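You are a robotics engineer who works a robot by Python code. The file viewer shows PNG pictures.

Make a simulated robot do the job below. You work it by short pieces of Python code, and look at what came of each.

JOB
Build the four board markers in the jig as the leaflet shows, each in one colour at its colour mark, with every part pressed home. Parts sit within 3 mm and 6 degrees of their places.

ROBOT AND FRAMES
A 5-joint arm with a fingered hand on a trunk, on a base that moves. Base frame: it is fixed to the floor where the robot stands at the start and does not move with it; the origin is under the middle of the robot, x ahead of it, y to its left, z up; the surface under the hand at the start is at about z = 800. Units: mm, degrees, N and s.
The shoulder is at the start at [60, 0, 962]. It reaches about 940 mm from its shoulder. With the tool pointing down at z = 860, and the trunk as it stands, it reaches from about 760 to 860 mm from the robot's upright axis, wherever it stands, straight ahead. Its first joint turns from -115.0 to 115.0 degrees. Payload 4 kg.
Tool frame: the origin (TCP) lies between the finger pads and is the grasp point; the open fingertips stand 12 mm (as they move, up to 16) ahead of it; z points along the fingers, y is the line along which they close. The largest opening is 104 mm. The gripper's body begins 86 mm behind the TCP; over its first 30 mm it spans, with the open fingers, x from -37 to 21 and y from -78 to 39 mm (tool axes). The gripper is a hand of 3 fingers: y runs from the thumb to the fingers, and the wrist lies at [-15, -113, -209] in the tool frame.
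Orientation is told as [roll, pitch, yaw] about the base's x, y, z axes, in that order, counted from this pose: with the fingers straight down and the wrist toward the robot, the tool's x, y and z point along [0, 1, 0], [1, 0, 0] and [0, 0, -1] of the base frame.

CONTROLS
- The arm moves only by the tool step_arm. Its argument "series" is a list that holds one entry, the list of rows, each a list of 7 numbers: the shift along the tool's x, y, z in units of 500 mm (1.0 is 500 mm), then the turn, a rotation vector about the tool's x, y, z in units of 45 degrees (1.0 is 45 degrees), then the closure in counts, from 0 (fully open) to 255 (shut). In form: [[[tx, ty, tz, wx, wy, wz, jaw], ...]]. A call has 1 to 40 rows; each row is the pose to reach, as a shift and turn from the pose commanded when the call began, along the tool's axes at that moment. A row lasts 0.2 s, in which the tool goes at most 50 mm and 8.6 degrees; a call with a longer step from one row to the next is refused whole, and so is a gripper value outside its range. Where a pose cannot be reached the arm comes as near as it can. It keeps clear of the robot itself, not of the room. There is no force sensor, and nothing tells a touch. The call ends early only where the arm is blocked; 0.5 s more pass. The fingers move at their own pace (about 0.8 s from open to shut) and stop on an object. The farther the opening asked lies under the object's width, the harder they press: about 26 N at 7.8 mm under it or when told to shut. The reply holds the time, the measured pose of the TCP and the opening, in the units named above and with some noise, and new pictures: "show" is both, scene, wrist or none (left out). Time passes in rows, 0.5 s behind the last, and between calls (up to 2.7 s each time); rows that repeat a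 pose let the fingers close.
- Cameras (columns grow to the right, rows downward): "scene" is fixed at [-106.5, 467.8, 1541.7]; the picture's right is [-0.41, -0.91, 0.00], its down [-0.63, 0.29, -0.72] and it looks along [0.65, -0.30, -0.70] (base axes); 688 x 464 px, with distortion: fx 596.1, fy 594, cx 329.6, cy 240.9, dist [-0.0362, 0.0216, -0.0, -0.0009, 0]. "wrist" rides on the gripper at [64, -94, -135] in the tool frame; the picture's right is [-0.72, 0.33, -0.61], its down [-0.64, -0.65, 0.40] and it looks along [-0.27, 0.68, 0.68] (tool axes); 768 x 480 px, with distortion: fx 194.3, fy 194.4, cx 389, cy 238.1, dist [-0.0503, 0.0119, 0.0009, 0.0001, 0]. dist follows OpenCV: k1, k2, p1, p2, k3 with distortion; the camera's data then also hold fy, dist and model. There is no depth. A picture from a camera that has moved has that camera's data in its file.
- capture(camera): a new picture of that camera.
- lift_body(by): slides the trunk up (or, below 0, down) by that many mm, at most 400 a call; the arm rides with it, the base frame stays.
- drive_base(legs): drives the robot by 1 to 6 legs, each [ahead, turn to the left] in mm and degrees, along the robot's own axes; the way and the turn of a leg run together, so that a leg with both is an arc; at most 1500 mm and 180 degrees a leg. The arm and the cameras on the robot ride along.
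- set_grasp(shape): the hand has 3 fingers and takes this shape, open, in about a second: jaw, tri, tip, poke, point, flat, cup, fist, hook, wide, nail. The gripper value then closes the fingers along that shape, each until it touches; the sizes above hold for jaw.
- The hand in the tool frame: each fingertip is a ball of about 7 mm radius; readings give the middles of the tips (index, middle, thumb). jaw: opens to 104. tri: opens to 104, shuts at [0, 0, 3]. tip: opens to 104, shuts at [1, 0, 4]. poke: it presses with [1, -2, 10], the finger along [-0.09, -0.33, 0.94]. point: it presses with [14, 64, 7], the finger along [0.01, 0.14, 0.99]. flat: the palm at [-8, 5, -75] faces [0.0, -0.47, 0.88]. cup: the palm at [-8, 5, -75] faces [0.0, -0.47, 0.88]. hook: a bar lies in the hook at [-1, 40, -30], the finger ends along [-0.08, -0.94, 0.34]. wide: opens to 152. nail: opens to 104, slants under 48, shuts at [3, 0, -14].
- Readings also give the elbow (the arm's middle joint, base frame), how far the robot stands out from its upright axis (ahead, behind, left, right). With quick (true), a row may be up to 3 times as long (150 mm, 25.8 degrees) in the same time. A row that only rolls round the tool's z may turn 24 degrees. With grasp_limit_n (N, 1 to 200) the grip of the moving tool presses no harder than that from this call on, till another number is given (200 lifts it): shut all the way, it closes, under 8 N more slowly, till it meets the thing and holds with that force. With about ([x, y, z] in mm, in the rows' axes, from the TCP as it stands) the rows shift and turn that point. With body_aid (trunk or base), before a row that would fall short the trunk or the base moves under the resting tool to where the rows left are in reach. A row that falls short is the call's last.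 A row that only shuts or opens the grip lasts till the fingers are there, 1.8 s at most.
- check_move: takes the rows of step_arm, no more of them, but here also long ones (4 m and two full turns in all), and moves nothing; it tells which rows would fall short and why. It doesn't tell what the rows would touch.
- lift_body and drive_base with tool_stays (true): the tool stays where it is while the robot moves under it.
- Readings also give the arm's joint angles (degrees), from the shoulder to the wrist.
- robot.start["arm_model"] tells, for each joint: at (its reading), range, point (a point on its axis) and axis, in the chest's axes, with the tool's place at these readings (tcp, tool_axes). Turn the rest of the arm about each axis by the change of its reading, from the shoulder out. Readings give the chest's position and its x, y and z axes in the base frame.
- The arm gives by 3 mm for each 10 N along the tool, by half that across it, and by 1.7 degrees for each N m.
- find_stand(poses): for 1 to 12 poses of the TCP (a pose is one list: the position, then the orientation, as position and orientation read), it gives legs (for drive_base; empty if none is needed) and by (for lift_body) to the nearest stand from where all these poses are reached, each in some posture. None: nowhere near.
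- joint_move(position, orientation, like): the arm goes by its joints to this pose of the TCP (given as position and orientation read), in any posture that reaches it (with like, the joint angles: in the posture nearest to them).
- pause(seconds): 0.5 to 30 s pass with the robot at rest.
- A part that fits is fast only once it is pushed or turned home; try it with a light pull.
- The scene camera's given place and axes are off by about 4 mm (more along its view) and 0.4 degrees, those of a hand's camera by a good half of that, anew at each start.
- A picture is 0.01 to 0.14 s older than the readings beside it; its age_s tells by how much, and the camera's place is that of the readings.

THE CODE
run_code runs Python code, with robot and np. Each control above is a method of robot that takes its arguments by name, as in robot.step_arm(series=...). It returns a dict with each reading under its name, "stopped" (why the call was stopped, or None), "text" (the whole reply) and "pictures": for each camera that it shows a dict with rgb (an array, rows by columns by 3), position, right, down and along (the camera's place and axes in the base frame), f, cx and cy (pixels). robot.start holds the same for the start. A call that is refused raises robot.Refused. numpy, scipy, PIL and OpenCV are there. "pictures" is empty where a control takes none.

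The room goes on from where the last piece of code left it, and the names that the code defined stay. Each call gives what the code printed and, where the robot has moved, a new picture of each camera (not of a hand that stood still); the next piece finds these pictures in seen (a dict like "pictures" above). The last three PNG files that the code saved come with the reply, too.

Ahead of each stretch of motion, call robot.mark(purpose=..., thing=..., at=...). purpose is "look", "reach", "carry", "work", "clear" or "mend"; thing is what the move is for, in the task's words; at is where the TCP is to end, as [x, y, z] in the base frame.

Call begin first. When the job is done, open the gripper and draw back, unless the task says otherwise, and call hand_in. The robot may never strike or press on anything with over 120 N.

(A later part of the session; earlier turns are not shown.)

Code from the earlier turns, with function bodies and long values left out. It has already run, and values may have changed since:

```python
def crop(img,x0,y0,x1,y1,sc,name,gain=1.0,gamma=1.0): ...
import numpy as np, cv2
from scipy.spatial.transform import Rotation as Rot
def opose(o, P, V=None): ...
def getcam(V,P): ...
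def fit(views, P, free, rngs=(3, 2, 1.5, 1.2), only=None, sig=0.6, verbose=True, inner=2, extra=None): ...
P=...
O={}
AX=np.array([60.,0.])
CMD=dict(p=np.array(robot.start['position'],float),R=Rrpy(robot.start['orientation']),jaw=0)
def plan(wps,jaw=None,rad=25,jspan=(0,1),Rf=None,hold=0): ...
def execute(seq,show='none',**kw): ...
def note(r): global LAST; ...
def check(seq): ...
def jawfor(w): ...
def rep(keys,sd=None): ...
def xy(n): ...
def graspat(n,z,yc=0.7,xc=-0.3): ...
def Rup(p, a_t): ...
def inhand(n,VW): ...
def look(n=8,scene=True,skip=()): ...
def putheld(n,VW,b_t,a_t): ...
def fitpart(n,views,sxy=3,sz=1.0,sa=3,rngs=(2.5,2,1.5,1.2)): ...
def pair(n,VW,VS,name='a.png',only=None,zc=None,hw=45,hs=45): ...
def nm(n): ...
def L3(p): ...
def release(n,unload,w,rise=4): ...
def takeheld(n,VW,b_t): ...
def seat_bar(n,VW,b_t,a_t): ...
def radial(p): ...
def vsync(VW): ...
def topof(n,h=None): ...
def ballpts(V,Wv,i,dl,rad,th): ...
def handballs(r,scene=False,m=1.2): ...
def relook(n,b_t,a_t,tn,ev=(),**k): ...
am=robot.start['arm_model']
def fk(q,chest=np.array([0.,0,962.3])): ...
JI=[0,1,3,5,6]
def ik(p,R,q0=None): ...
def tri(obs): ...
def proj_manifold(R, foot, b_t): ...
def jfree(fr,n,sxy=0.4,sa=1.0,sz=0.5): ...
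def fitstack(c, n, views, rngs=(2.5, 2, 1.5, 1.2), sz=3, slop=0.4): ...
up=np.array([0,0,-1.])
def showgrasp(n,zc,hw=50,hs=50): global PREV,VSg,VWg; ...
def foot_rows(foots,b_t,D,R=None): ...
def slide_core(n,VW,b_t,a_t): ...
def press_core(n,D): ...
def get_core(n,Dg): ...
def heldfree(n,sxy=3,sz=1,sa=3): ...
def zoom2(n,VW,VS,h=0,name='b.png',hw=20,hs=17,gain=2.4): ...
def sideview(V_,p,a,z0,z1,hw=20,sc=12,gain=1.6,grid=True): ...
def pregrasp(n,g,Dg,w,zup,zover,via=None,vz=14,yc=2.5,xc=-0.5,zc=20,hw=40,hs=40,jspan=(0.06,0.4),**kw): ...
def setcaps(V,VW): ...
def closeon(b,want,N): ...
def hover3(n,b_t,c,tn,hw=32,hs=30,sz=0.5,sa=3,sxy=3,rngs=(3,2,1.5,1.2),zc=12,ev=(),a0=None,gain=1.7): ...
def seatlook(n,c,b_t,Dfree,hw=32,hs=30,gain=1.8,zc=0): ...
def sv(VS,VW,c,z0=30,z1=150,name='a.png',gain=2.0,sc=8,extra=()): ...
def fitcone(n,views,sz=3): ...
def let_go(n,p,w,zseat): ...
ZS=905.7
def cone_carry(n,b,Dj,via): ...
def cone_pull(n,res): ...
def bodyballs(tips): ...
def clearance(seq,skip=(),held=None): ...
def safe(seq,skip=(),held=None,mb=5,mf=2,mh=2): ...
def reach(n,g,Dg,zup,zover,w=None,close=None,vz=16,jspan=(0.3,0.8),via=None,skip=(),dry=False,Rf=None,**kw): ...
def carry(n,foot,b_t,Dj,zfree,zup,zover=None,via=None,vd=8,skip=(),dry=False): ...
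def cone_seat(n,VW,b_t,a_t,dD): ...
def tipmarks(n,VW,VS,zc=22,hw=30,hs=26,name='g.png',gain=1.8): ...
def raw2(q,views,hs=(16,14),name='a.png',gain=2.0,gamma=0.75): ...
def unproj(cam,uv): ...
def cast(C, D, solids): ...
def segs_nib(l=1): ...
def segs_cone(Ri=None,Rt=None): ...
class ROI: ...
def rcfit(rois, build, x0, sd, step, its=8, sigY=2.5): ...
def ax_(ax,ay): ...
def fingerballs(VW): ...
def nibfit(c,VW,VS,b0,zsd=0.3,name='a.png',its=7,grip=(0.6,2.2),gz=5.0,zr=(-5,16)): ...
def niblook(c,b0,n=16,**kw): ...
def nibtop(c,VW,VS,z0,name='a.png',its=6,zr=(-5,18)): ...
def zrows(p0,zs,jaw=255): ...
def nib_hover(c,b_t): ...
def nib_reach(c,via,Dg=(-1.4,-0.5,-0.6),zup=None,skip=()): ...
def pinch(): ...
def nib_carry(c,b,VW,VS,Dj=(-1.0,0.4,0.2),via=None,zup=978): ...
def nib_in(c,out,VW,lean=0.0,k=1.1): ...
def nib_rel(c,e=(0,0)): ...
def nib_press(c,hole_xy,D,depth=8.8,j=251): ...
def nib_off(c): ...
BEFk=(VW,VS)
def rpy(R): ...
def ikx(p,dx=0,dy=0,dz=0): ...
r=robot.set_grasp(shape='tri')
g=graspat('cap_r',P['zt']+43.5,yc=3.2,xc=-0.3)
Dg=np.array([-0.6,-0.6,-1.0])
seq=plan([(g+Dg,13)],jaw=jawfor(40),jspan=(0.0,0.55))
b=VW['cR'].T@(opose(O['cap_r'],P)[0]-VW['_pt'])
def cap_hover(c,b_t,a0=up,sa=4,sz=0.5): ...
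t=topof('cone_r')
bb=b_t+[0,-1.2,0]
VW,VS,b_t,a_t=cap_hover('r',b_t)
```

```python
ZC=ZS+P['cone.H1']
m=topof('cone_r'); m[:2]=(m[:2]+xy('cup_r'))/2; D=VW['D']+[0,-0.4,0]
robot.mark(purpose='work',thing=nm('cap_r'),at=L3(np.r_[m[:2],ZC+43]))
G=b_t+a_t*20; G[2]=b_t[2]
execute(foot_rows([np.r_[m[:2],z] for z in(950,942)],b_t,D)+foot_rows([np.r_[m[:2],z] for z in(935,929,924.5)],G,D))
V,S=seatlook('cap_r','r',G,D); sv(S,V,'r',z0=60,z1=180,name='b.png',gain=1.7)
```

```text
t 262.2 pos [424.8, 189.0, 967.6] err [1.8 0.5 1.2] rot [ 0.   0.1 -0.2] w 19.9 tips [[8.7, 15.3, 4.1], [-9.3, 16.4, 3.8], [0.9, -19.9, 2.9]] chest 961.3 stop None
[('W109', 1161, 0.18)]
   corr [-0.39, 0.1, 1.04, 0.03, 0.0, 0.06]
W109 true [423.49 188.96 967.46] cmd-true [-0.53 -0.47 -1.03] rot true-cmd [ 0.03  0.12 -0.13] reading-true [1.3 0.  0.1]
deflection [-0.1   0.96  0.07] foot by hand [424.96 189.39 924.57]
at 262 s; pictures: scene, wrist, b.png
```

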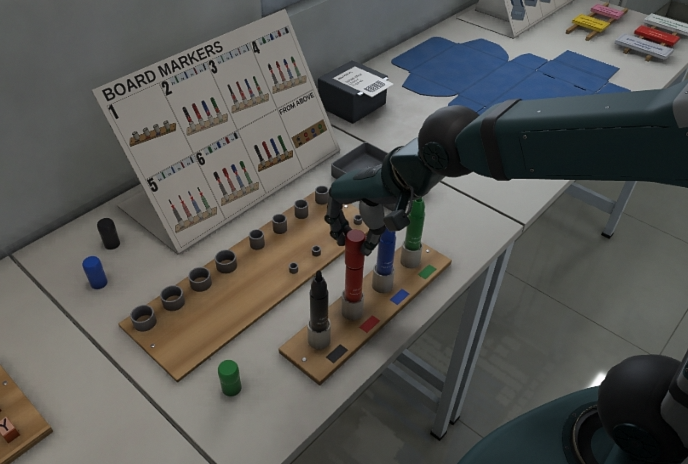

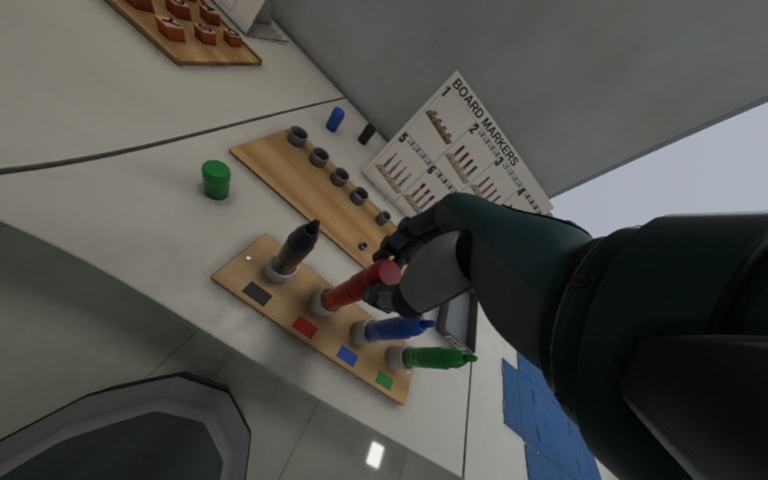

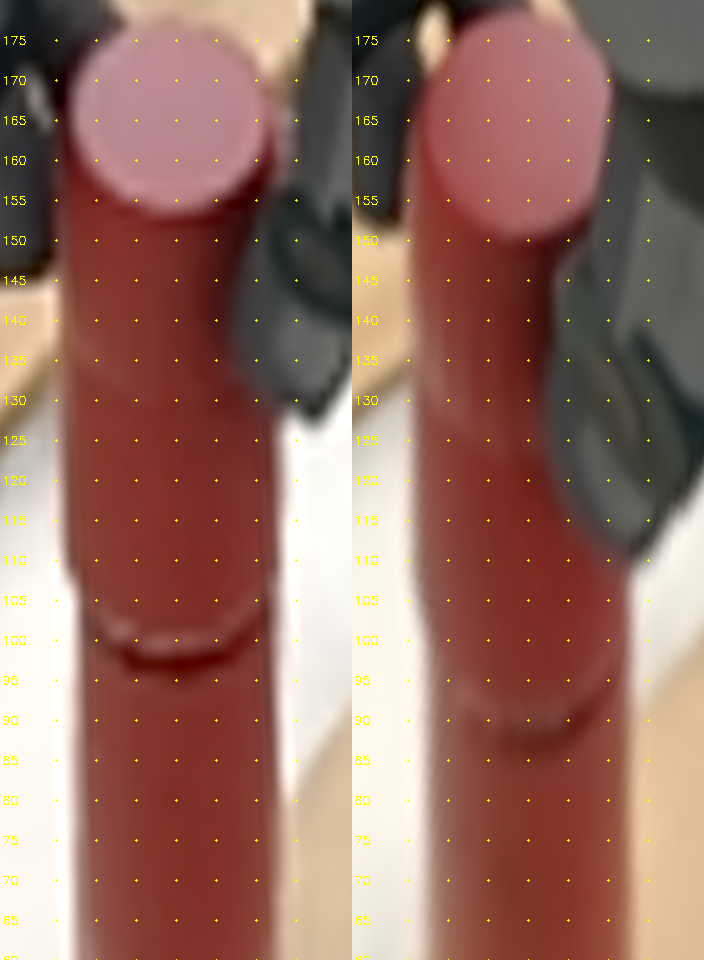

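```python
def fitcap(n,views,sz=3):
    c=n[-1]
    for V_ in views:
        for o in V_['objs']:
            if o['name']==n: o['grp']='jig'+c; o['skip']=[('c',0)]
            if o['name']=='cone_'+c: o['nofit']=True
    fitstack(c,n,views,sz=sz,slop=0.4,rngs=(2.5,2,1.5,1.2))
D2=V['D'].copy()
execute(foot_rows([np.r_[m[:2]-k*radial(m)[:2],z] for z,k in((922,0.0),(918,0.2),(914,0.6),(910,1.0))],G,D2),grasp_limit_n=20)
V,S=seatlook('cap_r','r',G,D2); P['Hcap_r.z']=ZC+0.5; fitcap('cap_r',[V,S]); sv(S,V,'r',z0=40,z1=180,name='b.png',gain=1.7,sc=7); PR=(S,V)
```

```text
t 263.2 pos [423.1, 187.5, 961.1] err [0.9 0.4 9.2] rot [ 0.3 -0.4 -0.1] w 18.3 tips [[8.7, 15.3, 4.1], [-8.7, 15.7, 3.1], [1.4, -17.8, 2.7]] chest 962.0 stop None
[('W110', 1173, 0.19)]
   corr [-0.04, -0.69, 1.13, -0.05, 0.0, 0.04]
W110 true [422.85 187.4  961.17] cmd-true [-0.69 -0.33 -9.31] rot true-cmd [ 0.19 -0.48 -0.08] reading-true [ 0.2  0.1 -0.1]
deflection [ 0.16 -0.13  8.28] foot by hand [424.32 187.83 918.28]
[('W110', 73, 0.1), ('S110', 70, 0.14)]
Jbar_r.x=425.21(0.36) Jbar_r.y=188.34(0.26) Jbar_r.ax=-0.27(0.29) Jbar_r.ay=-0.25(0.19) Jbar_r.z=810.15(0.10) Hcap_r.x=424.72(0.47) Hcap_r.y=187.77(0.20) Hcap_r.z=920.69(0.58) Hcap_r.ax=-0.27(0.65) Hcap_r.ay=0.00(0.41)
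foot above barrel foot 110.54 top [424.48 187.77 972.09]
at 263 s; pictures: scene, wrist, b.png
```

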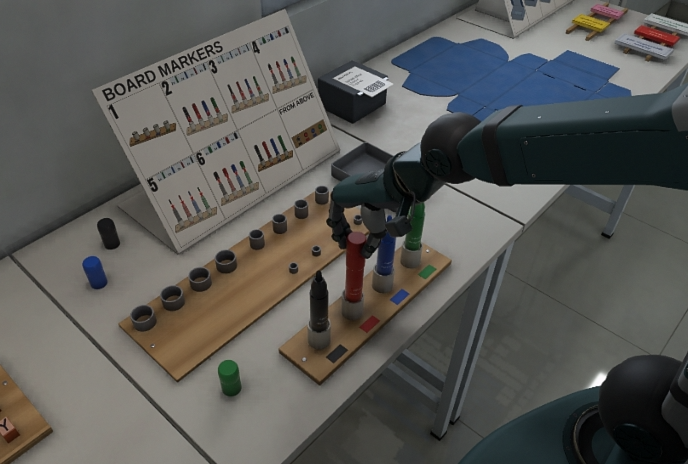

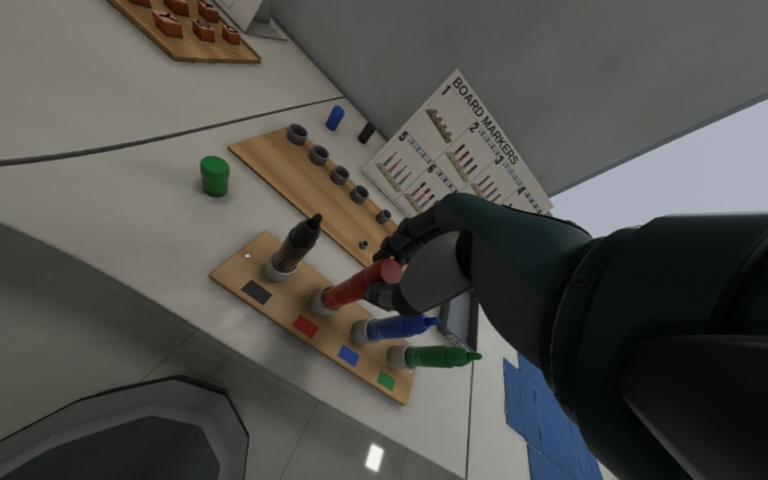

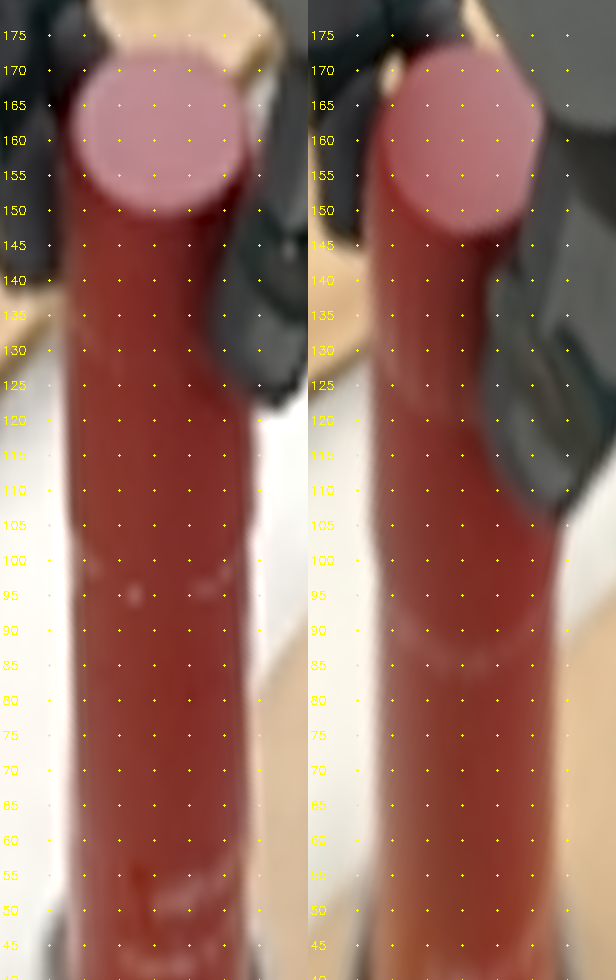

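```python
execute(foot_rows([np.r_[m[:2],z] for z in(917,923.5)],G,D2),grasp_limit_n=10)
V,S=seatlook('cap_r','r',G,D2); P['Hcap_r.z']=ZC+5; fitcap('cap_r',[V,S]); sv(S,V,'r',z0=40,z1=180,name='b.png',gain=1.7,sc=7,extra=PR)
```

```text
t 264.1 pos [423.6, 187.3, 966.1] err [ 0.5 -0.2  0.7] rot [ 0.1  0.  -0.1] w 18.9 tips [[8.7, 15.3, 4.1], [-8.3, 16.0, 3.9], [-0.1, -18.6, 2.8]] chest 961.3 stop None
[('W111', 1166, 0.17)]
   corr [-1.08, 0.1, 0.64, 0.01, 0.0, -0.03]
W111 true [422.8  187.77 965.61] cmd-true [ 0.25 -0.24 -0.25] rot true-cmd [-0.02 -0.   -0.05] reading-true [ 0.8 -0.5  0.5]
deflection [-0.78 -0.23 -0.78] foot by hand [424.28 188.2  922.72]
[('W111', 75, 0.13), ('S111', 73, 0.14)]
Jbar_r.x=425.21(0.36) Jbar_r.y=188.23(0.26) Jbar_r.ax=-0.38(0.28) Jbar_r.ay=-0.17(0.18) Jbar_r.z=810.15(0.10) Hcap_r.x=424.49(0.47) Hcap_r.y=187.84(0.20) Hcap_r.z=923.67(0.58) Hcap_r.ax=-0.39(0.65) Hcap_r.ay=0.16(0.40)
foot above barrel foot 113.53 top [424.13 187.99 975.08]
at 264 s; pictures: scene, wrist, b.png
```

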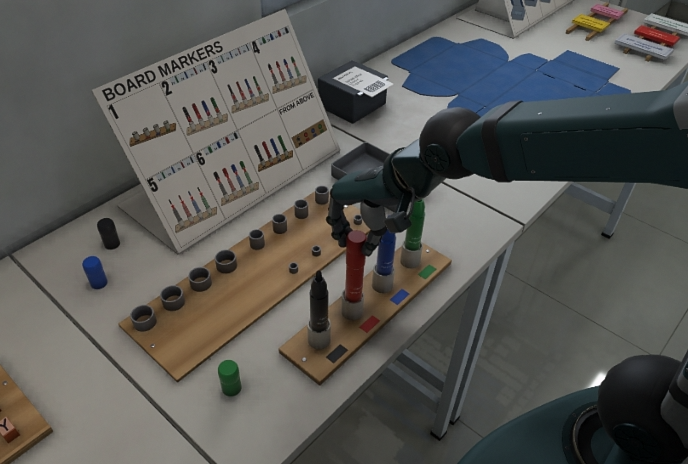

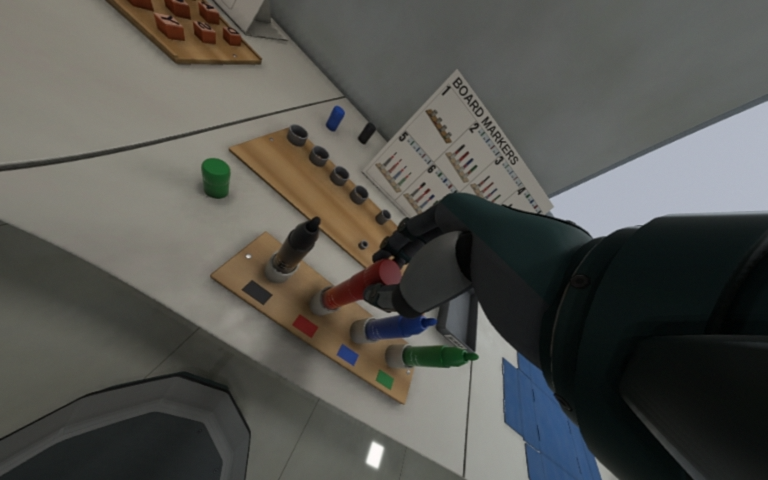

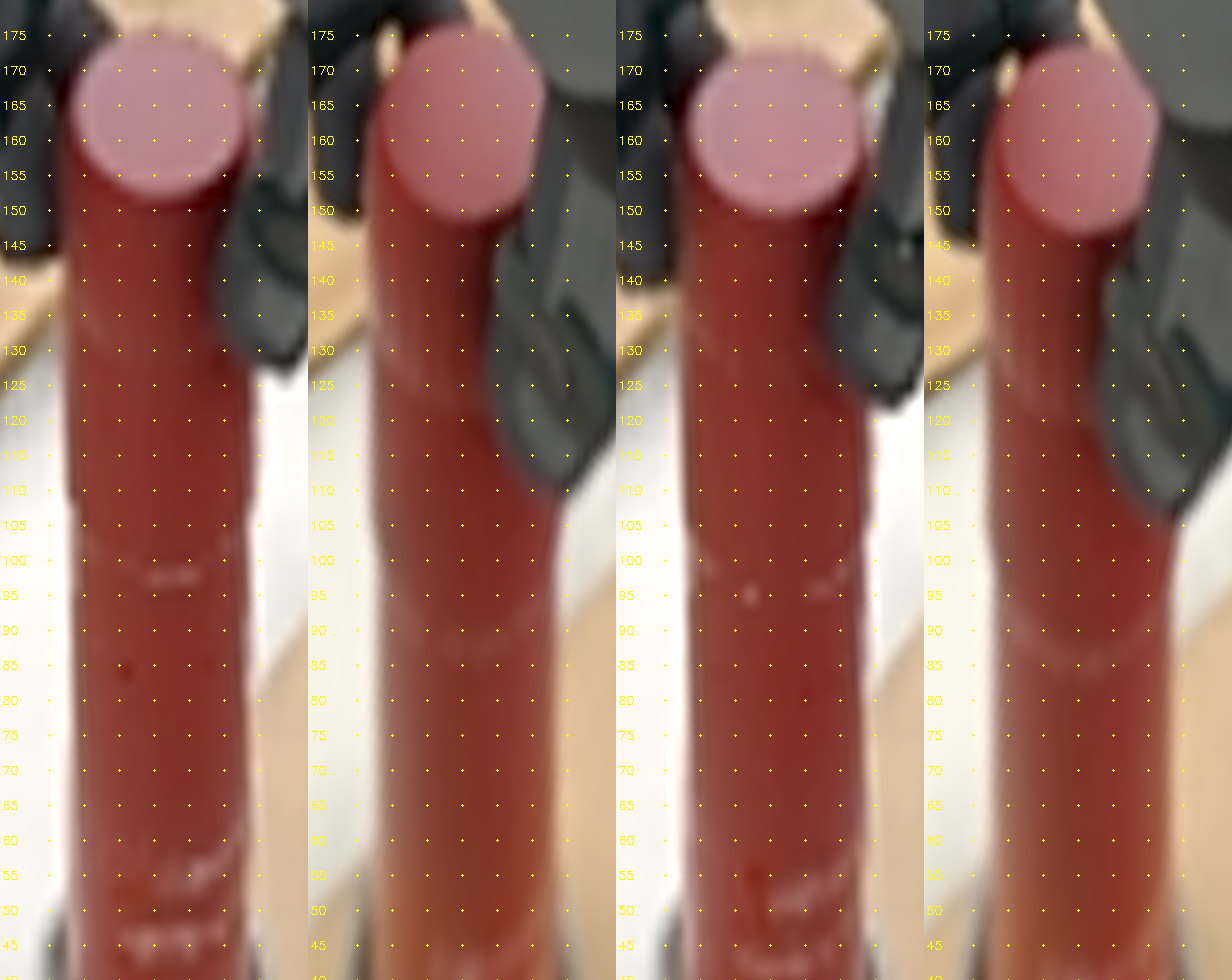

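```python
ZC=920.4
def cap_letgo(c,p):
    n='cap_'+c; let_go(n,p,40,ZC); O[n]['skip']=[('c',0)]; O['cone_'+c]['nofit']=True; O['nib_'+c]['gone']=True
cap_letgo('r',CMD['p']+[0.2,0.2,-3.3])
g=graspat('cap_g',P['zt']+43.5,yc=2.6,xc=-0.3)
VW,VS,b=pregrasp('cap_g',g,[-0.5,-0.4,-0.7],40,999,885,via=(388,335,995),zc=30,hw=45,hs=45)
```

```text
t 265.8 pos [424.9, 187.8, 966.3] err [1.6 0.1 1.2] rot [-0.   0.1 -0.1] w 40.3 tips [[9.0, 27.0, 4.2], [-8.0, 26.9, 4.1], [-0.6, -29.2, 2.4]] chest 961.4 stop None
clear {'fingers': (7.1, 'cap_r', [423.0, 188.0, 965.0]), 'body': (61.4, 'cap_r', [423.0, 188.0, 965.0])}
t 268.6 pos [374.6, 398.1, 841.3] err [ 0.  -1.6  0.4] rot [ 0.1 -0.1 -0.1] w 40.3 tips [[9.0, 27.0, 4.2], [-8.0, 26.9, 4.1], [0.0, -28.0, 3.6]] chest 961.4 stop None
[('W112', 464, 0.17)]
   corr [-1.79, -0.44, -0.25, 0.12, -0.09, 0.08]
W112 true [374.68 398.55 841.58] cmd-true [-0.1   1.16 -0.64] rot true-cmd [ 0.06 -0.15 -0.03] reading-true [-0.1 -0.5 -0.3]
[('W112', 57, 0.09), ('S112', 65, 0.12)]
part in hand frame [ 0.4   4.02 43.44]
at 269 s; pictures: scene, wrist, g.png
```

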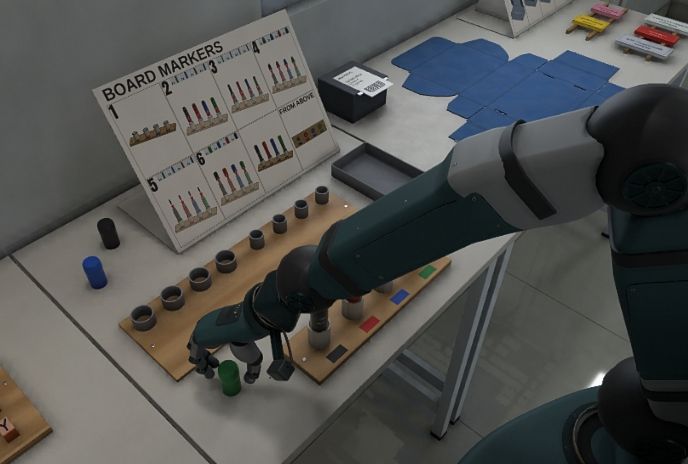

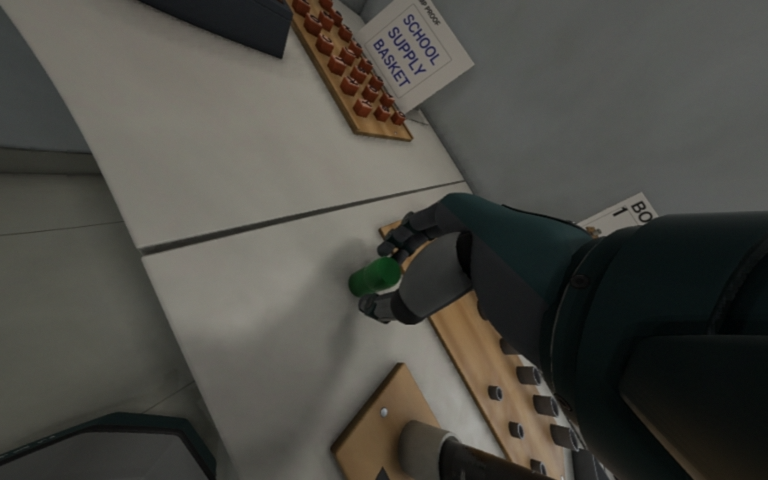

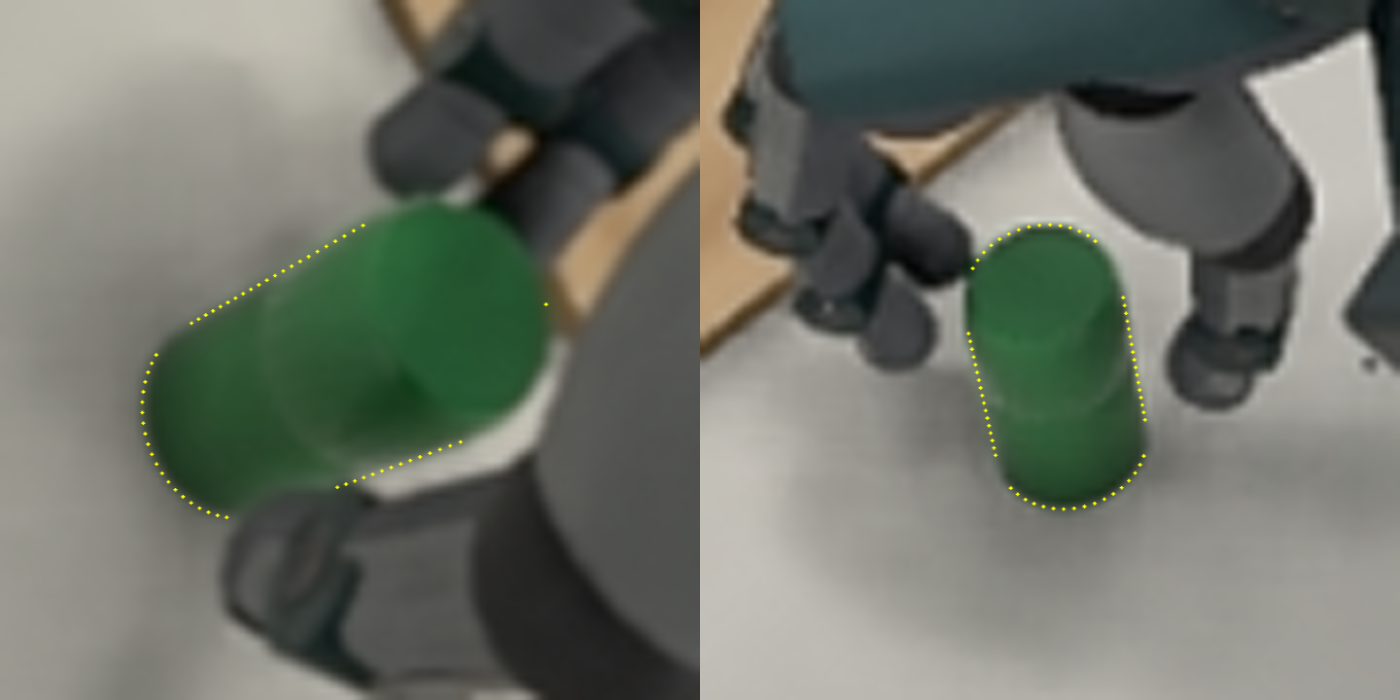

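```python
closeon(b,np.array([0.1,2.5,b[2]]),6); b_t=showgrasp('cap_g',30,45,45); assert 15<LAST['width']<30
t=topof('cone_g'); t[:2]=(t[:2]+xy('cup_g'))/2; bb=np.array([-0.3,1.0,b_t[2]])
carry('cap_g',t+[0,0,7],bb,np.array([-0.4,0.3,-0.3]),6,965,1024,vd=10,skip=['nib_g'],via=[(500,255,1015),(515,120,1024)])
VW,VS,b_t,a_t=cap_hover('g',bb)
```

```text
t 270.2 pos [375.0, 400.0, 842.4] err [-0.3 -1.1  1.5] rot [ 0.1 -0.1 -0.1] w 21.2 tips [[8.3, 16.4, 3.7], [-8.6, 16.8, 4.0], [-0.4, -19.5, 2.7]] chest 961.4 stop None
[('W113', 404, 0.16)]
   corr [0.34, -0.58, 0.74, 0.08, -0.06, -0.02]
W113 true [375.25 400.32 841.92] cmd-true [ 0.07  0.76 -0.98] rot true-cmd [ 0.13 -0.16 -0.05] reading-true [-0.3 -0.3  0.5]
part in hand frame [-0.29  2.3  43.78]
clear {'fingers': (38.7, 'cone_g', [483.0, 51.0, 998.0]), 'body': (62.1, 'nib_k', [375.0, 401.0, 841.0]), 'held': (6.7, 'cone_g', [483.0, 51.0, 998.0])}
t 274.0 pos [483.3, 50.3, 998.0] err [-0.  -0.5 -0.2] rot [0.  0.  0.1] w 20.8 tips [[8.6, 15.8, 3.8], [-8.6, 16.8, 4.0], [-0.4, -19.5, 2.7]] chest 961.4 stop None
[('W114', 1814, 0.2)]
   corr [-0.81, 0.71, 0.95, -0.03, 0.11, 0.05]
W114 true [483.5   50.64 999.43] cmd-true [-0.19  0.13 -1.22] rot true-cmd [-0.15  0.05  0.11] reading-true [-0.2 -0.3 -1.4]
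[('W114', 63, 0.3), ('S114', 54, 0.2)]
Hcap_g.x=484.67(0.39) Hcap_g.y=49.05(0.27) Hcap_g.z=955.53(0.41) Hcap_g.ax=2.80(0.70) Hcap_g.ay=1.62(0.61)
in hand [-1.69  1.04 43.9 ] [1.38 2.92] foot-cone top [-0.1  -1.43  7.8 ]
at 274 s; pictures: scene, wrist, g.png, a.png
```

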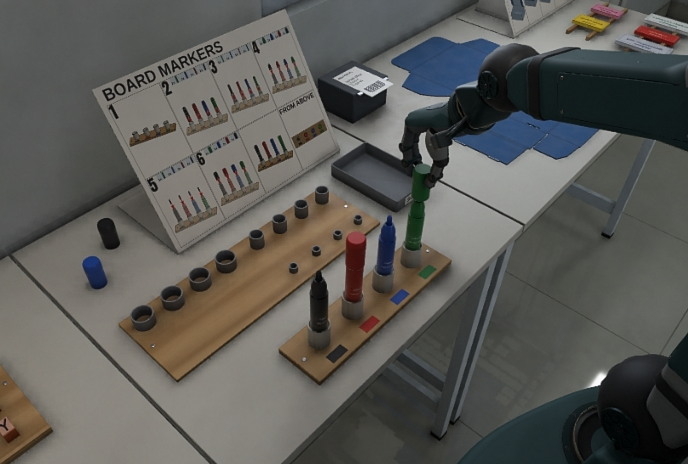

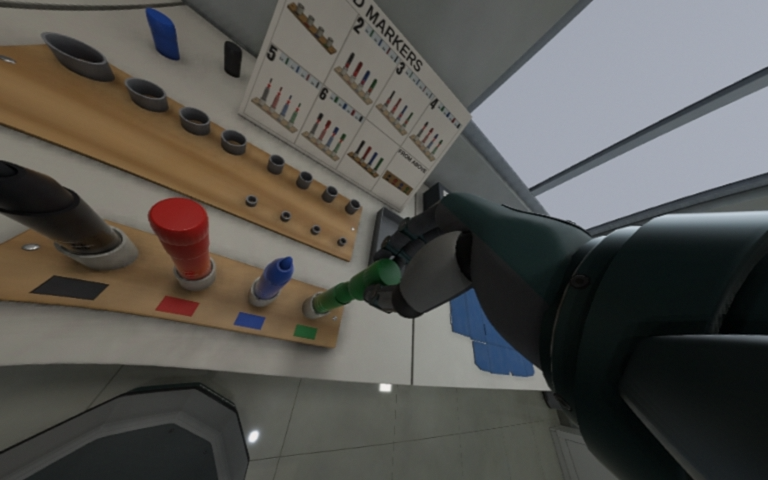

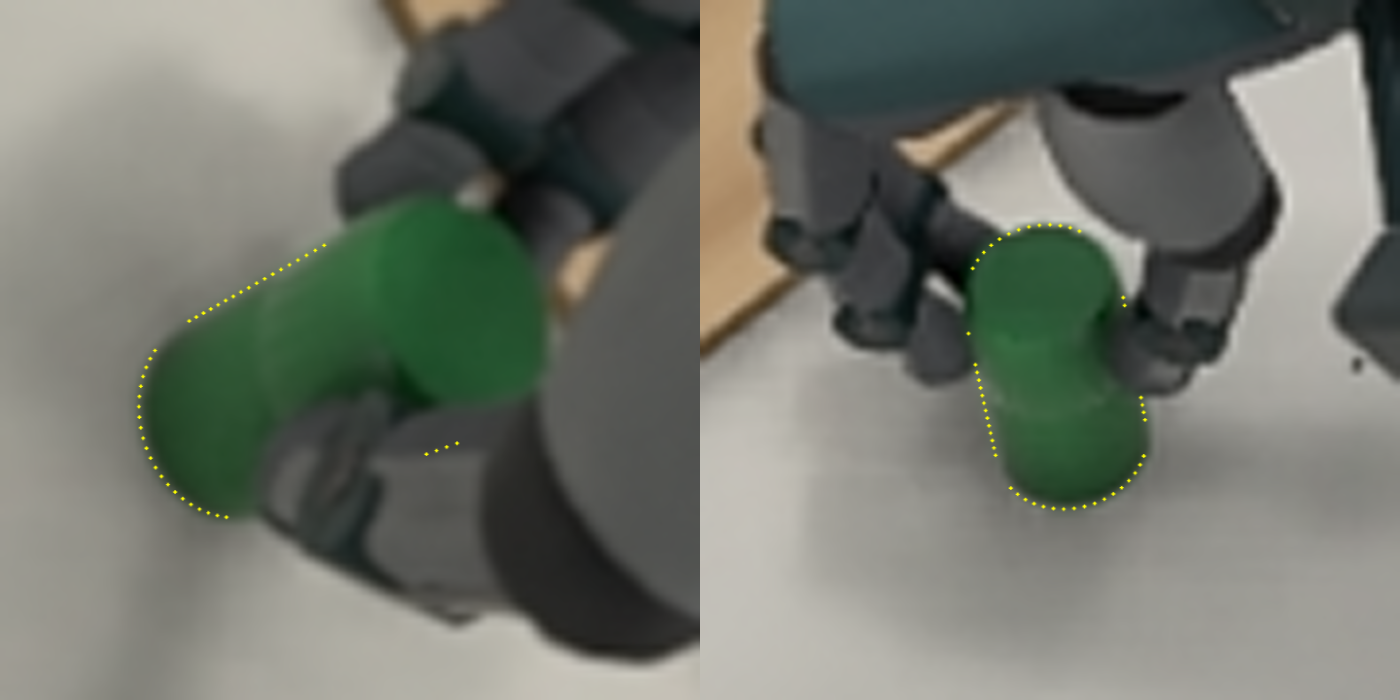

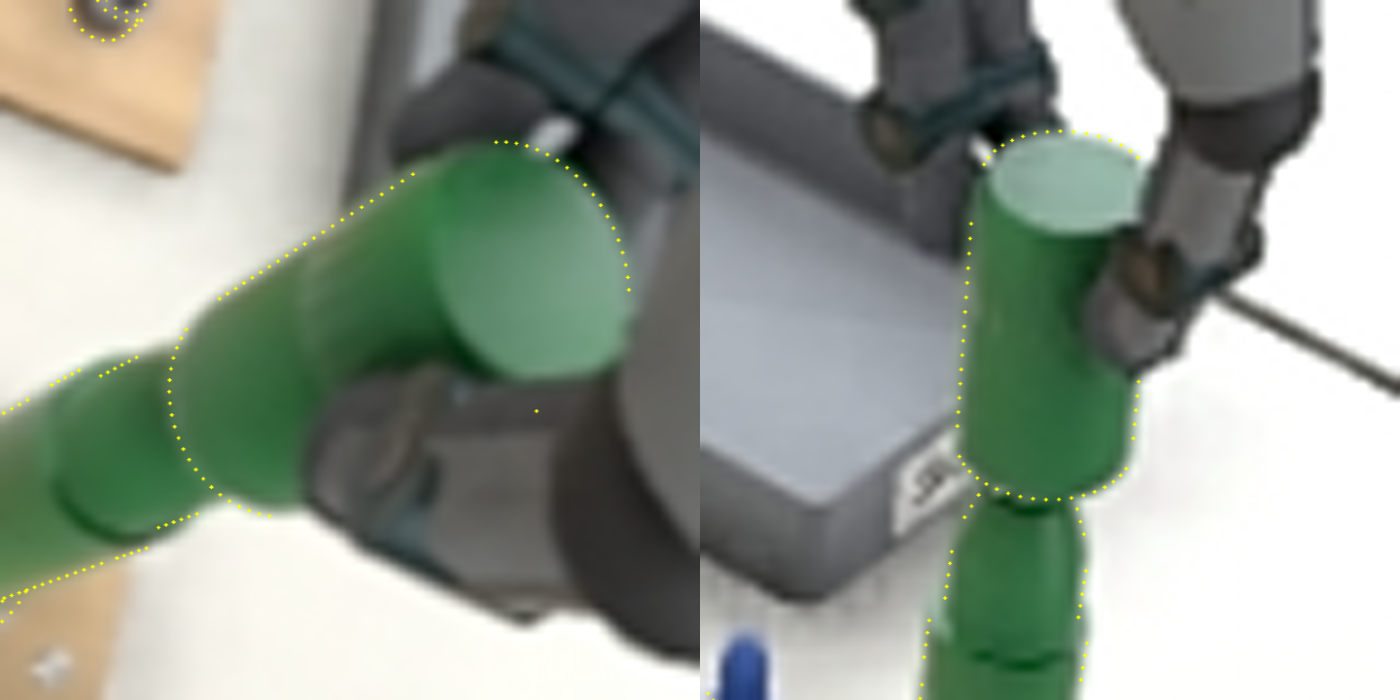

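```python
def cap_seat(c,VW,b_t,a_t,dD=(0,0,0)):
    n='cap_'+c; m=topof('cone_'+c); m[:2]=(m[:2]+xy('cup_'+c))/2; D=VW['D']+np.array(dD)
    robot.mark(purpose='work',thing=nm(n),at=L3(np.r_[m[:2],ZC+43]))
    def Gf(h): G=b_t+a_t*h; G[2]=b_t[2]; return G
    G=Gf(30); seq=[]
    for z,h in((950,0),(942,3),(935,8),(929.5,16),(925,24)): seq+=foot_rows([np.r_[m[:2],z]],Gf(h),D)
    execute(seq)
    V,S=seatlook(n,c,G,D)
    if V['D'][2]<D[2]-2.0: sv(S,V,c,z0=40,z1=180,name='b.png',gain=1.7,sc=7); print('NOT ON'); return None
    D2=np.r_[V['D'][:2],max(V['D'][2],D[2]-0.6)]
    execute(foot_rows([np.r_[m[:2]-k*radial(m)[:2],z] for z,k in((922,0.0),(918,0.1),(914,0.4),(910,0.7))],G,D2),grasp_limit_n=20)
    V,S=seatlook(n,c,G,D2); P[O[n]['id']+'.z']=ZC+0.5; fitcap(n,[V,S]); sv(S,V,c,z0=40,z1=180,name='b.png',gain=1.7,sc=7); return V,S,G,D2,m
def cap_pull(c,res):
    V0,S0,G,D2,m=res; n='cap_'+c
    execute(foot_rows([np.r_[m[:2],z] for z in(917,923.5)],G,D2),grasp_limit_n=10)
    V,S=seatlook(n,c,G,D2); P[O[n]['id']+'.z']=ZC+3; fitcap(n,[V,S]); sv(S,V,c,z0=40,z1=180,name='b.png',gain=1.7,sc=7,extra=(S0,V0)); return V,S
res=cap_seat('g',VW,b_t,a_t,(-0.2,0,0))
if res is not None and P['Hcap_g.z']<ZC+1.2: V,S=cap_pull('g',res)
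```

```text
t 275.4 pos [481.8, 51.0, 968.2] err [-0.2 -0.3  0.5] rot [ 0.1  0.  -0. ] w 20.8 tips [[8.6, 15.8, 3.8], [-8.6, 16.8, 4.0], [-0.4, -19.5, 2.7]] chest 961.4 stop None
[('W115', 1864, 0.2)]
   corr [0.52, 0.2, 1.25, -0.01, -0.01, -0.01]
W115 true [482.57  51.15 968.84] cmd-true [-0.57  0.15 -1.16] rot true-cmd [-0.1   0.08  0.05] reading-true [-0.8 -0.2 -0.6]
deflection [ 0.19 -0.02 -0.06] foot by hand [485.21  50.41 924.94]
t 276.5 pos [481.9, 51.2, 961.6] err [1.1 0.1 8.9] rot [ 0.  -0.5  0. ] w 20.0 tips [[9.1, 15.2, 4.0], [-10.5, 15.9, 3.0], [-0.8, -18.2, 1.8]] chest 961.4 stop None
[('W116', 1863, 0.21)]
   corr [-1.1, 0.42, 1.35, 0.03, 0.02, 0.11]
W116 true [481.53  51.29 961.43] cmd-true [-0.71 -0.22 -8.69] rot true-cmd [-0.03 -0.48  0.08] reading-true [ 0.4 -0.1  0.2]
deflection [0.14 0.37 7.53] foot by hand [484.17  50.54 917.53]
[('W116', 74, 0.13), ('S116', 63, 0.15)]
Jbar_g.x=484.68(0.36) Jbar_g.y=49.98(0.30) Jbar_g.ax=-0.10(0.37) Jbar_g.ay=0.17(0.24) Jbar_g.z=810.15(0.10) Hcap_g.x=484.37(0.69) Hcap_g.y=50.14(0.37) Hcap_g.z=920.37(0.91) Hcap_g.ax=0.08(0.67) Hcap_g.ay=0.51(0.50)
foot above barrel foot 110.22 top [484.44  50.6  971.77]
t 277.4 pos [481.2, 49.9, 966.1] err [-0.3 -1.2 -0.1] rot [-0.1  0.1  0. ] w 18.6 tips [[9.1, 15.2, 4.0], [-9.5, 15.5, 3.8], [-1.0, -18.7, 2.6]] chest 962.6 stop None
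[('W117', 1858, 0.21)]
   corr [-0.5, -0.21, 0.65, 0.06, 0.05, 0.06]
W117 true [481.22  50.98 966.28] cmd-true [ 0.29  0.17 -0.05] rot true-cmd [-0.1   0.04  0.07] reading-true [-0.  -1.1 -0.2]
deflection [-0.86 -0.02 -1.11] foot by hand [483.87  50.23 922.39]
[('W117', 75, 0.13), ('S117', 67, 0.13)]
Jbar_g.x=484.61(0.36) Jbar_g.y=49.89(0.30) Jbar_g.ax=-0.31(0.35) Jbar_g.ay=0.09(0.24) Jbar_g.z=810.15(0.10) Hcap_g.x=483.88(0.68) Hcap_g.y=49.92(0.37) Hcap_g.z=922.98(0.88) Hcap_g.ax=-0.08(0.65) Hcap_g.ay=0.53(0.50)
foot above barrel foot 112.83 top [483.81  50.4  974.38]
at 277 s; pictures: scene, wrist, b.png
```

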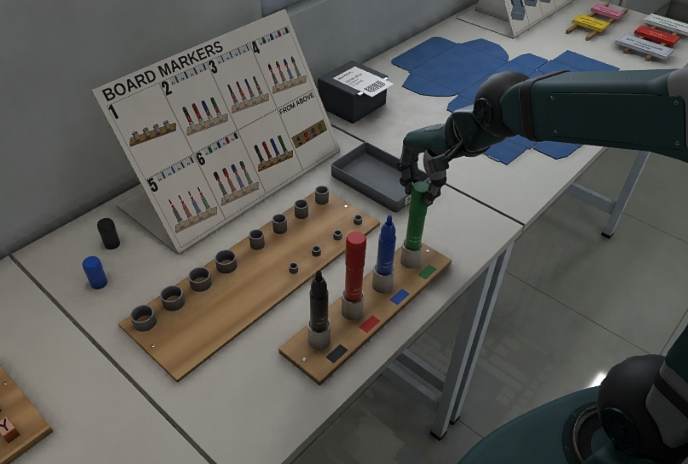

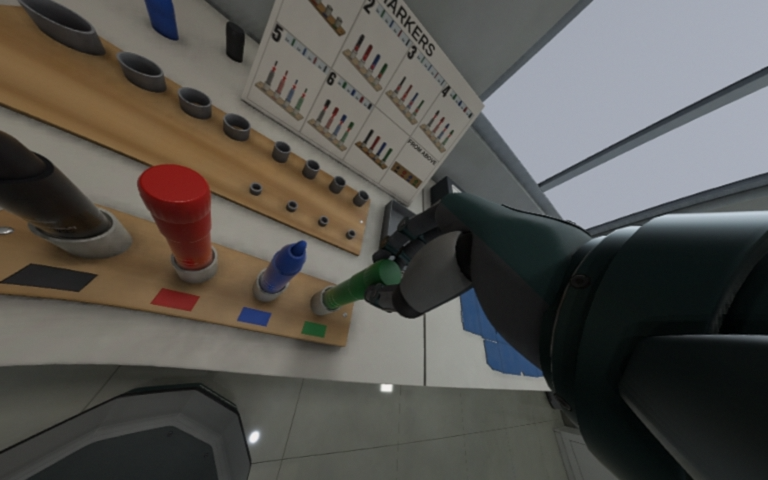

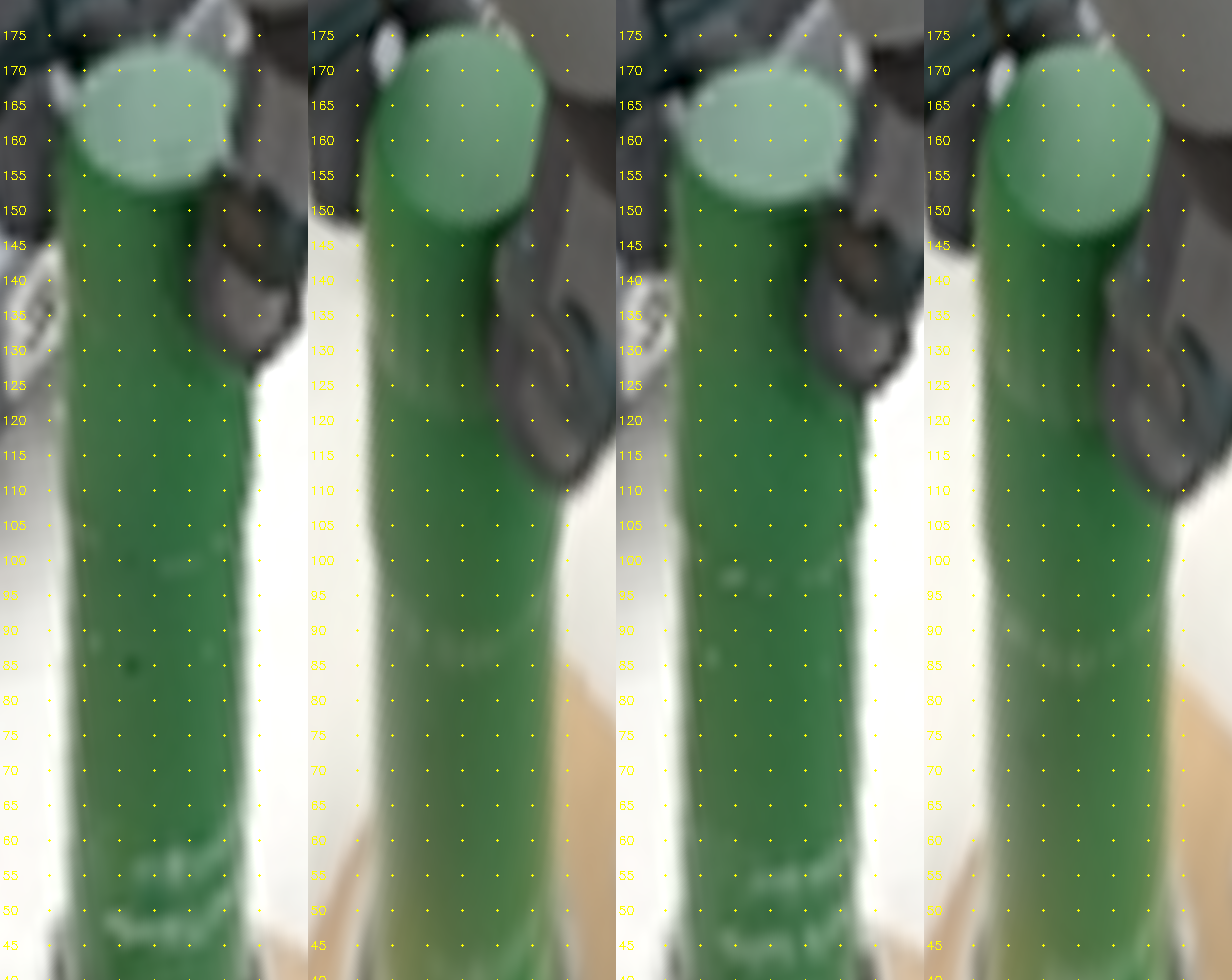

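```python
def tri(obs):
    A=np.zeros((3,3)); bb=np.zeros(3)
    for V_,uv in obs:
        c=getcam(V_,P); d=unproj(c,np.array([uv],float))[0]; M=np.eye(3)-np.outer(d,d); A+=M; bb+=M@c['position']
    return np.linalg.solve(A,bb)
def onz(V_,uv,z):
    c=getcam(V_,P); d=unproj(c,np.array([uv],float))[0]; return c['position']+d*(z-c['position'][2])/d[2]
Wk=BEFk[0]
crop(S['cam']['rgb'],0,70,260,330,4,'a.png',gain=1.5)
crop(Wk['cam']['rgb'],330,110,530,240,5,'b.png',gain=1.6)
print('leaflet BL',onz(S,(178,252),P['zt']).round(),'TL',tri([(S,(93,90)),(Wk,(491,134))]).round(),'stand',onz(S,(119,207),P['zt']).round(),'wall',onz(S,(0,257),P['zt']).round(),onz(S,(110,203),P['zt']).round(),'BR',onz(S,(340,152),P['zt']).round())
for n in('cap_b','cap_k'):
    i=O[n]['id']; fr={i+'.x':(None,1),i+'.y':(None,1)}; sd=fit([V,S,Wk],P,fr,rngs=(2,1.2),only=[n]); rep(fr,sd)
print(LAST['text'])
```

```text
leaflet BL [676. 405. 798.] TL [ 805.  464. 1062.] stand [840. 478. 798.] wall [789. 693. 798.] [859. 492. 798.] BR [833.  19. 798.]
[('W117', 40, 0.1), ('S117', 60, 0.1), ('W102', 36, 0.18)]
cap_b.x=658.55(0.16) cap_b.y=543.91(0.14)
[('W117', 53, 0.19), ('S117', 55, 0.07), ('W102', 33, 0.25)]
cap_k.x=744.12(0.21) cap_k.y=507.97(0.16)
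time_s: 277.4
position: [481.2, 49.9, 966.1]
orientation: [-0.1, 0.1, 4.9]
width: 18.6
shape: tri
fingertips: [[9.1, 15.2, 4.0], [-9.5, 15.5, 3.8], [-1.0, -18.7, 2.6]]
joint angles: [-4.8, -10.1, 0.0, 127.0, 0.0, 26.1, -0.1]
elbow: [35.9, -1.5, 1298.7]
joints allow a turn about the tool's z of: [0.0, 0.0]
trunk travel left (down, up): [-475.0, 515.0]
robot x, y, heading: [0.2, -2.6, 0.1]
stands out: [538.0, 286.0, 326.0, 326.0]
chest position: [0.1, -0.2, 962.6]
chest axes: [[1.0, 0.0, -0.0001], [0.0, 1.0, -0.0001], [0.0001, 0.0001, 1.0]]
at 277 s; pictures: a.png, b.png
```

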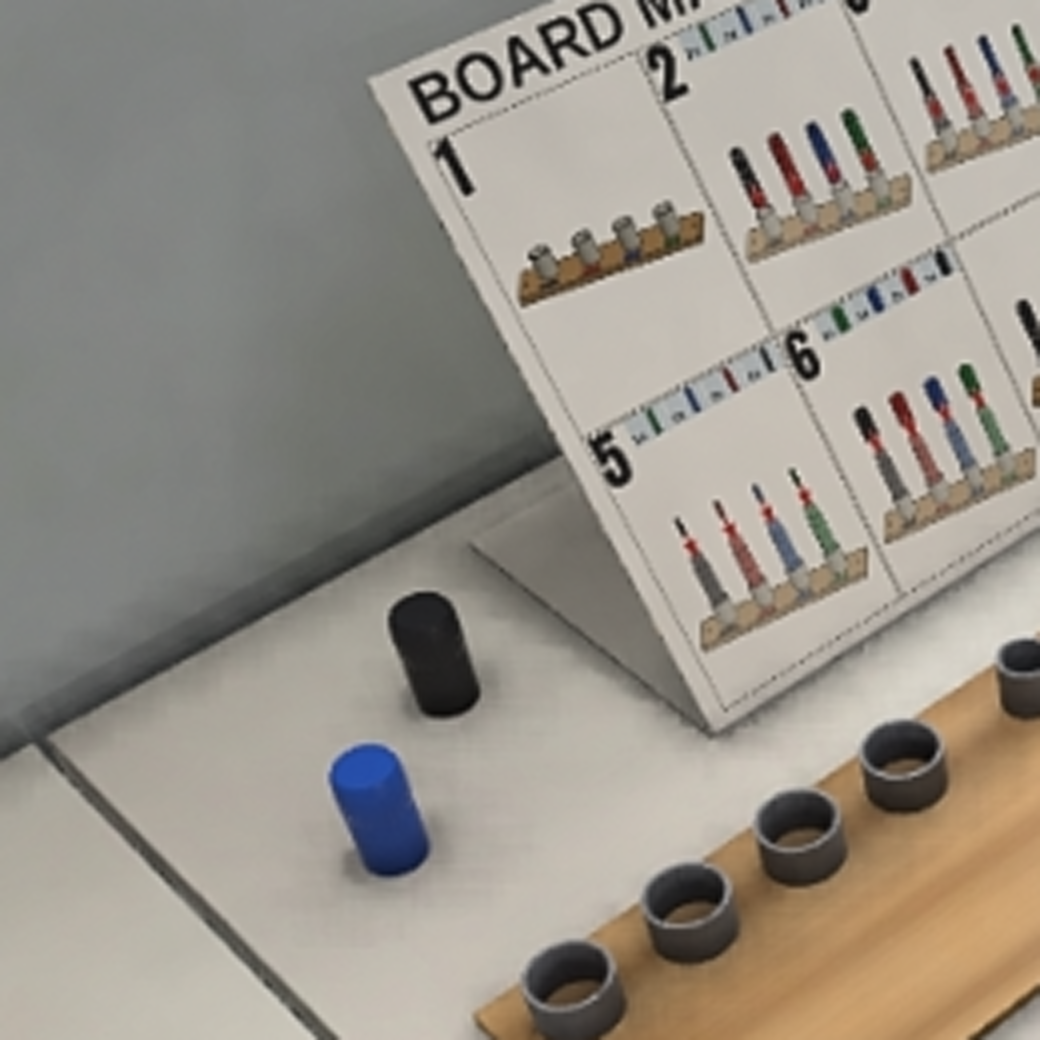

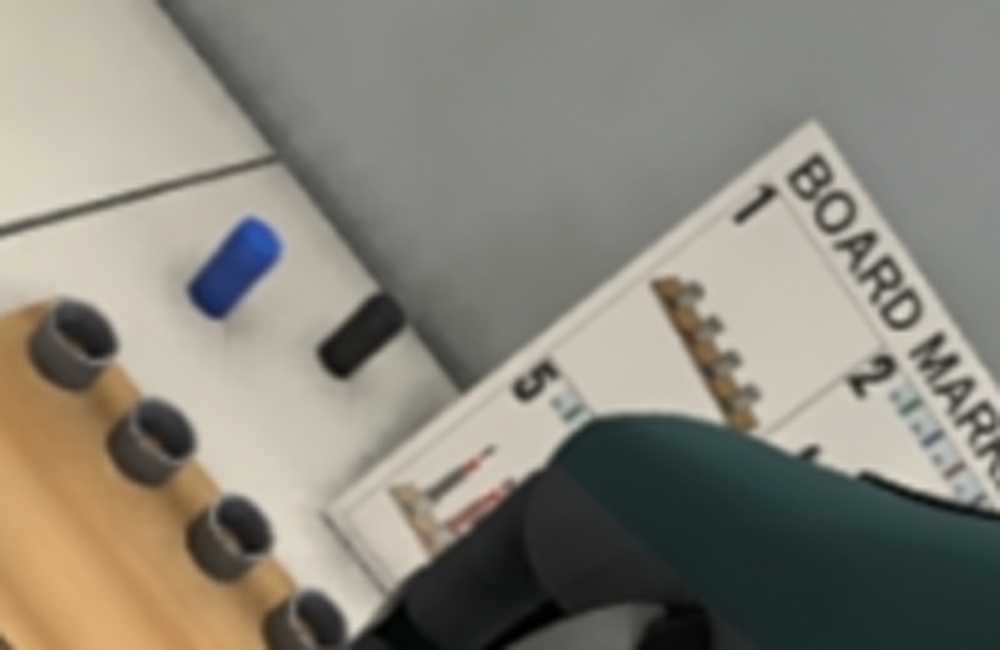

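```python
cap_letgo('g',CMD['p']+[0.8,0,-2.8])
robot.mark(purpose='reach',thing=nm('cap_b'),at=L3(np.r_[xy('cap_b'),842]))
r=robot.lift_body(by=80); CMD['p']=CMD['p']+[0,0,80]; note(r); DZ=80.
LBL,LTL,LBR=np.array([676,405,798.]),np.array([805,464,1062.]),np.array([833,19,798.])
def leafdist(C):
    u=(LBR-LBL); v=(LTL-LBL); q=C-LBL; a=np.clip(q@u/(u@u),0,1); b_=np.clip(q@v/(v@v),0,1)
    return np.linalg.norm(q-a[:,None]*u-b_[:,None]*v,axis=1)
def joints_pts(x):
    q=np.zeros(7); q[JI]=x; T=np.eye(4); pts=[]
    for k in range(7):
        pt=np.array(am['point'][k]); pts.append(T[:3,:3]@pt+T[:3,3]+[0,0,962.3+DZ]); ax=np.array(am['axis'][k])
        if not ax.any(): continue
        R=Rot.from_rotvec(ax/np.linalg.norm(ax)*np.radians(q[k]-am['at'][k])).as_matrix(); A=np.eye(4); A[:3,:3]=R; A[:3,3]=pt-R@pt; T=T@A
    return np.array(pts)
def armcheck(seq,held=None):
    best={}; Q=[]
    for p,R,j in seq:
        x=ik(p-[0,0,DZ],R); Q.append(x); J=joints_pts(x); C=np.vstack([np.linspace(J[1],J[3],12),np.linspace(J[3],J[5],12)])
        for c in 'krbg':
            d=(np.hypot(np.maximum(np.linalg.norm(C[:,:2]-xy('cup_'+c),axis=1)-14,0),np.maximum(C[:,2]-972,0))-55).min(); best['arm-markers']=min(best.get('arm-markers',1e9),round(d))
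        best['arm-leaflet']=min(best.get('arm-leaflet',1e9),round((leafdist(C)-55).min()))
        w=max(104*(1-j/255),22); B,E=bodyballs([[9,w/2+7,4],[-9,w/2+7,4],[0,-w/2-8.5,3]]); A=np.vstack([B,E]+([] if held is None else [held]))
        box=np.array([[-37,y,z,0] for y in np.linspace(-78,39,9) for z in(-86,-116)]); A=np.vstack([A,box])
        best['hand-leaflet']=min(best.get('hand-leaflet',1e9),round((leafdist(p+A[:,:3]@R.T)-A[:,3]).min()))
    Q=np.array(Q); print(best,'joint min',Q.min(0).round(),'max',Q.max(0).round(),'max step',abs(np.diff(Q,axis=0)).max(0).round(1))
def at_(th): return np.array([0,np.sin(np.radians(th)),-np.cos(np.radians(th))])
def far_grasp(n,th,hz=38.0,yc=2.2,xc=-0.2):
    c=np.r_[xy(n),P['zt']+hz]; bt=np.array([xc,yc,5.3]); p=c.copy()
    for k in range(4): p=c-Rup(p,at_(th))@bt
    return p
def Rtilt(th0,th1,r0=560,r1=790):
    return lambda p: Rup(p,at_(np.interp(np.linalg.norm(p[:2]-AX),[r0,r1],[th0,th1])))
def pol(r,az,z): return np.r_[AX+r*np.array([np.cos(np.radians(az)),np.sin(np.radians(az))]),z]
g=far_grasp('cap_b',3.0); q=g+[-0.5,-0.3,-0.5]; print(g)
seq=plan([(pol(560,31,1025),46,110),(np.r_[q[:2],884],46,14),(q,12)],Rf=Rtilt(0,3.0))
print(clearance(seq,['cap_b'])); armcheck(seq); print(check(seq))
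```

```text
t 279.1 pos [483.9, 49.8, 968.2] err [ 1.6 -1.3  1.8] rot [-0.2  0.1  0. ] w 41.2 tips [[8.9, 27.5, 4.0], [-9.0, 26.6, 4.8], [0.4, -29.2, 3.6]] chest 962.7 stop None
t 280.7 pos [483.3, 50.3, 1045.8] err [ 1.  -0.8 -0.6] rot [-0.2  0.1  0. ] w 41.2 tips [[8.9, 27.5, 4.0], [-9.0, 26.6, 4.8], [0.4, -29.2, 3.6]] chest 1042.6 stop None
[656.5553802  542.43073349 841.31707416]
{'fingers': (53.1, 'cap_k', [656.0, 542.0, 841.0]), 'body': (86.7, 'cap_k', [656.0, 542.0, 841.0])}
{'arm-markers': 69, 'arm-leaflet': 146, 'hand-leaflet': 87} joint min [-41.  -9.  37.  23.  -0.] max [ -6.  71. 126.  35.  -0.] max step [ 4.9  9.1 14.   4.4  0. ]
every row is in reach
fingertips at the last pose, as now bent (base frame): [[673.0, 565.0, 839.0], [685.0, 552.0, 839.0], [637.0, 522.0, 837.0]]
at 281 s; pictures: scene, wrist
```

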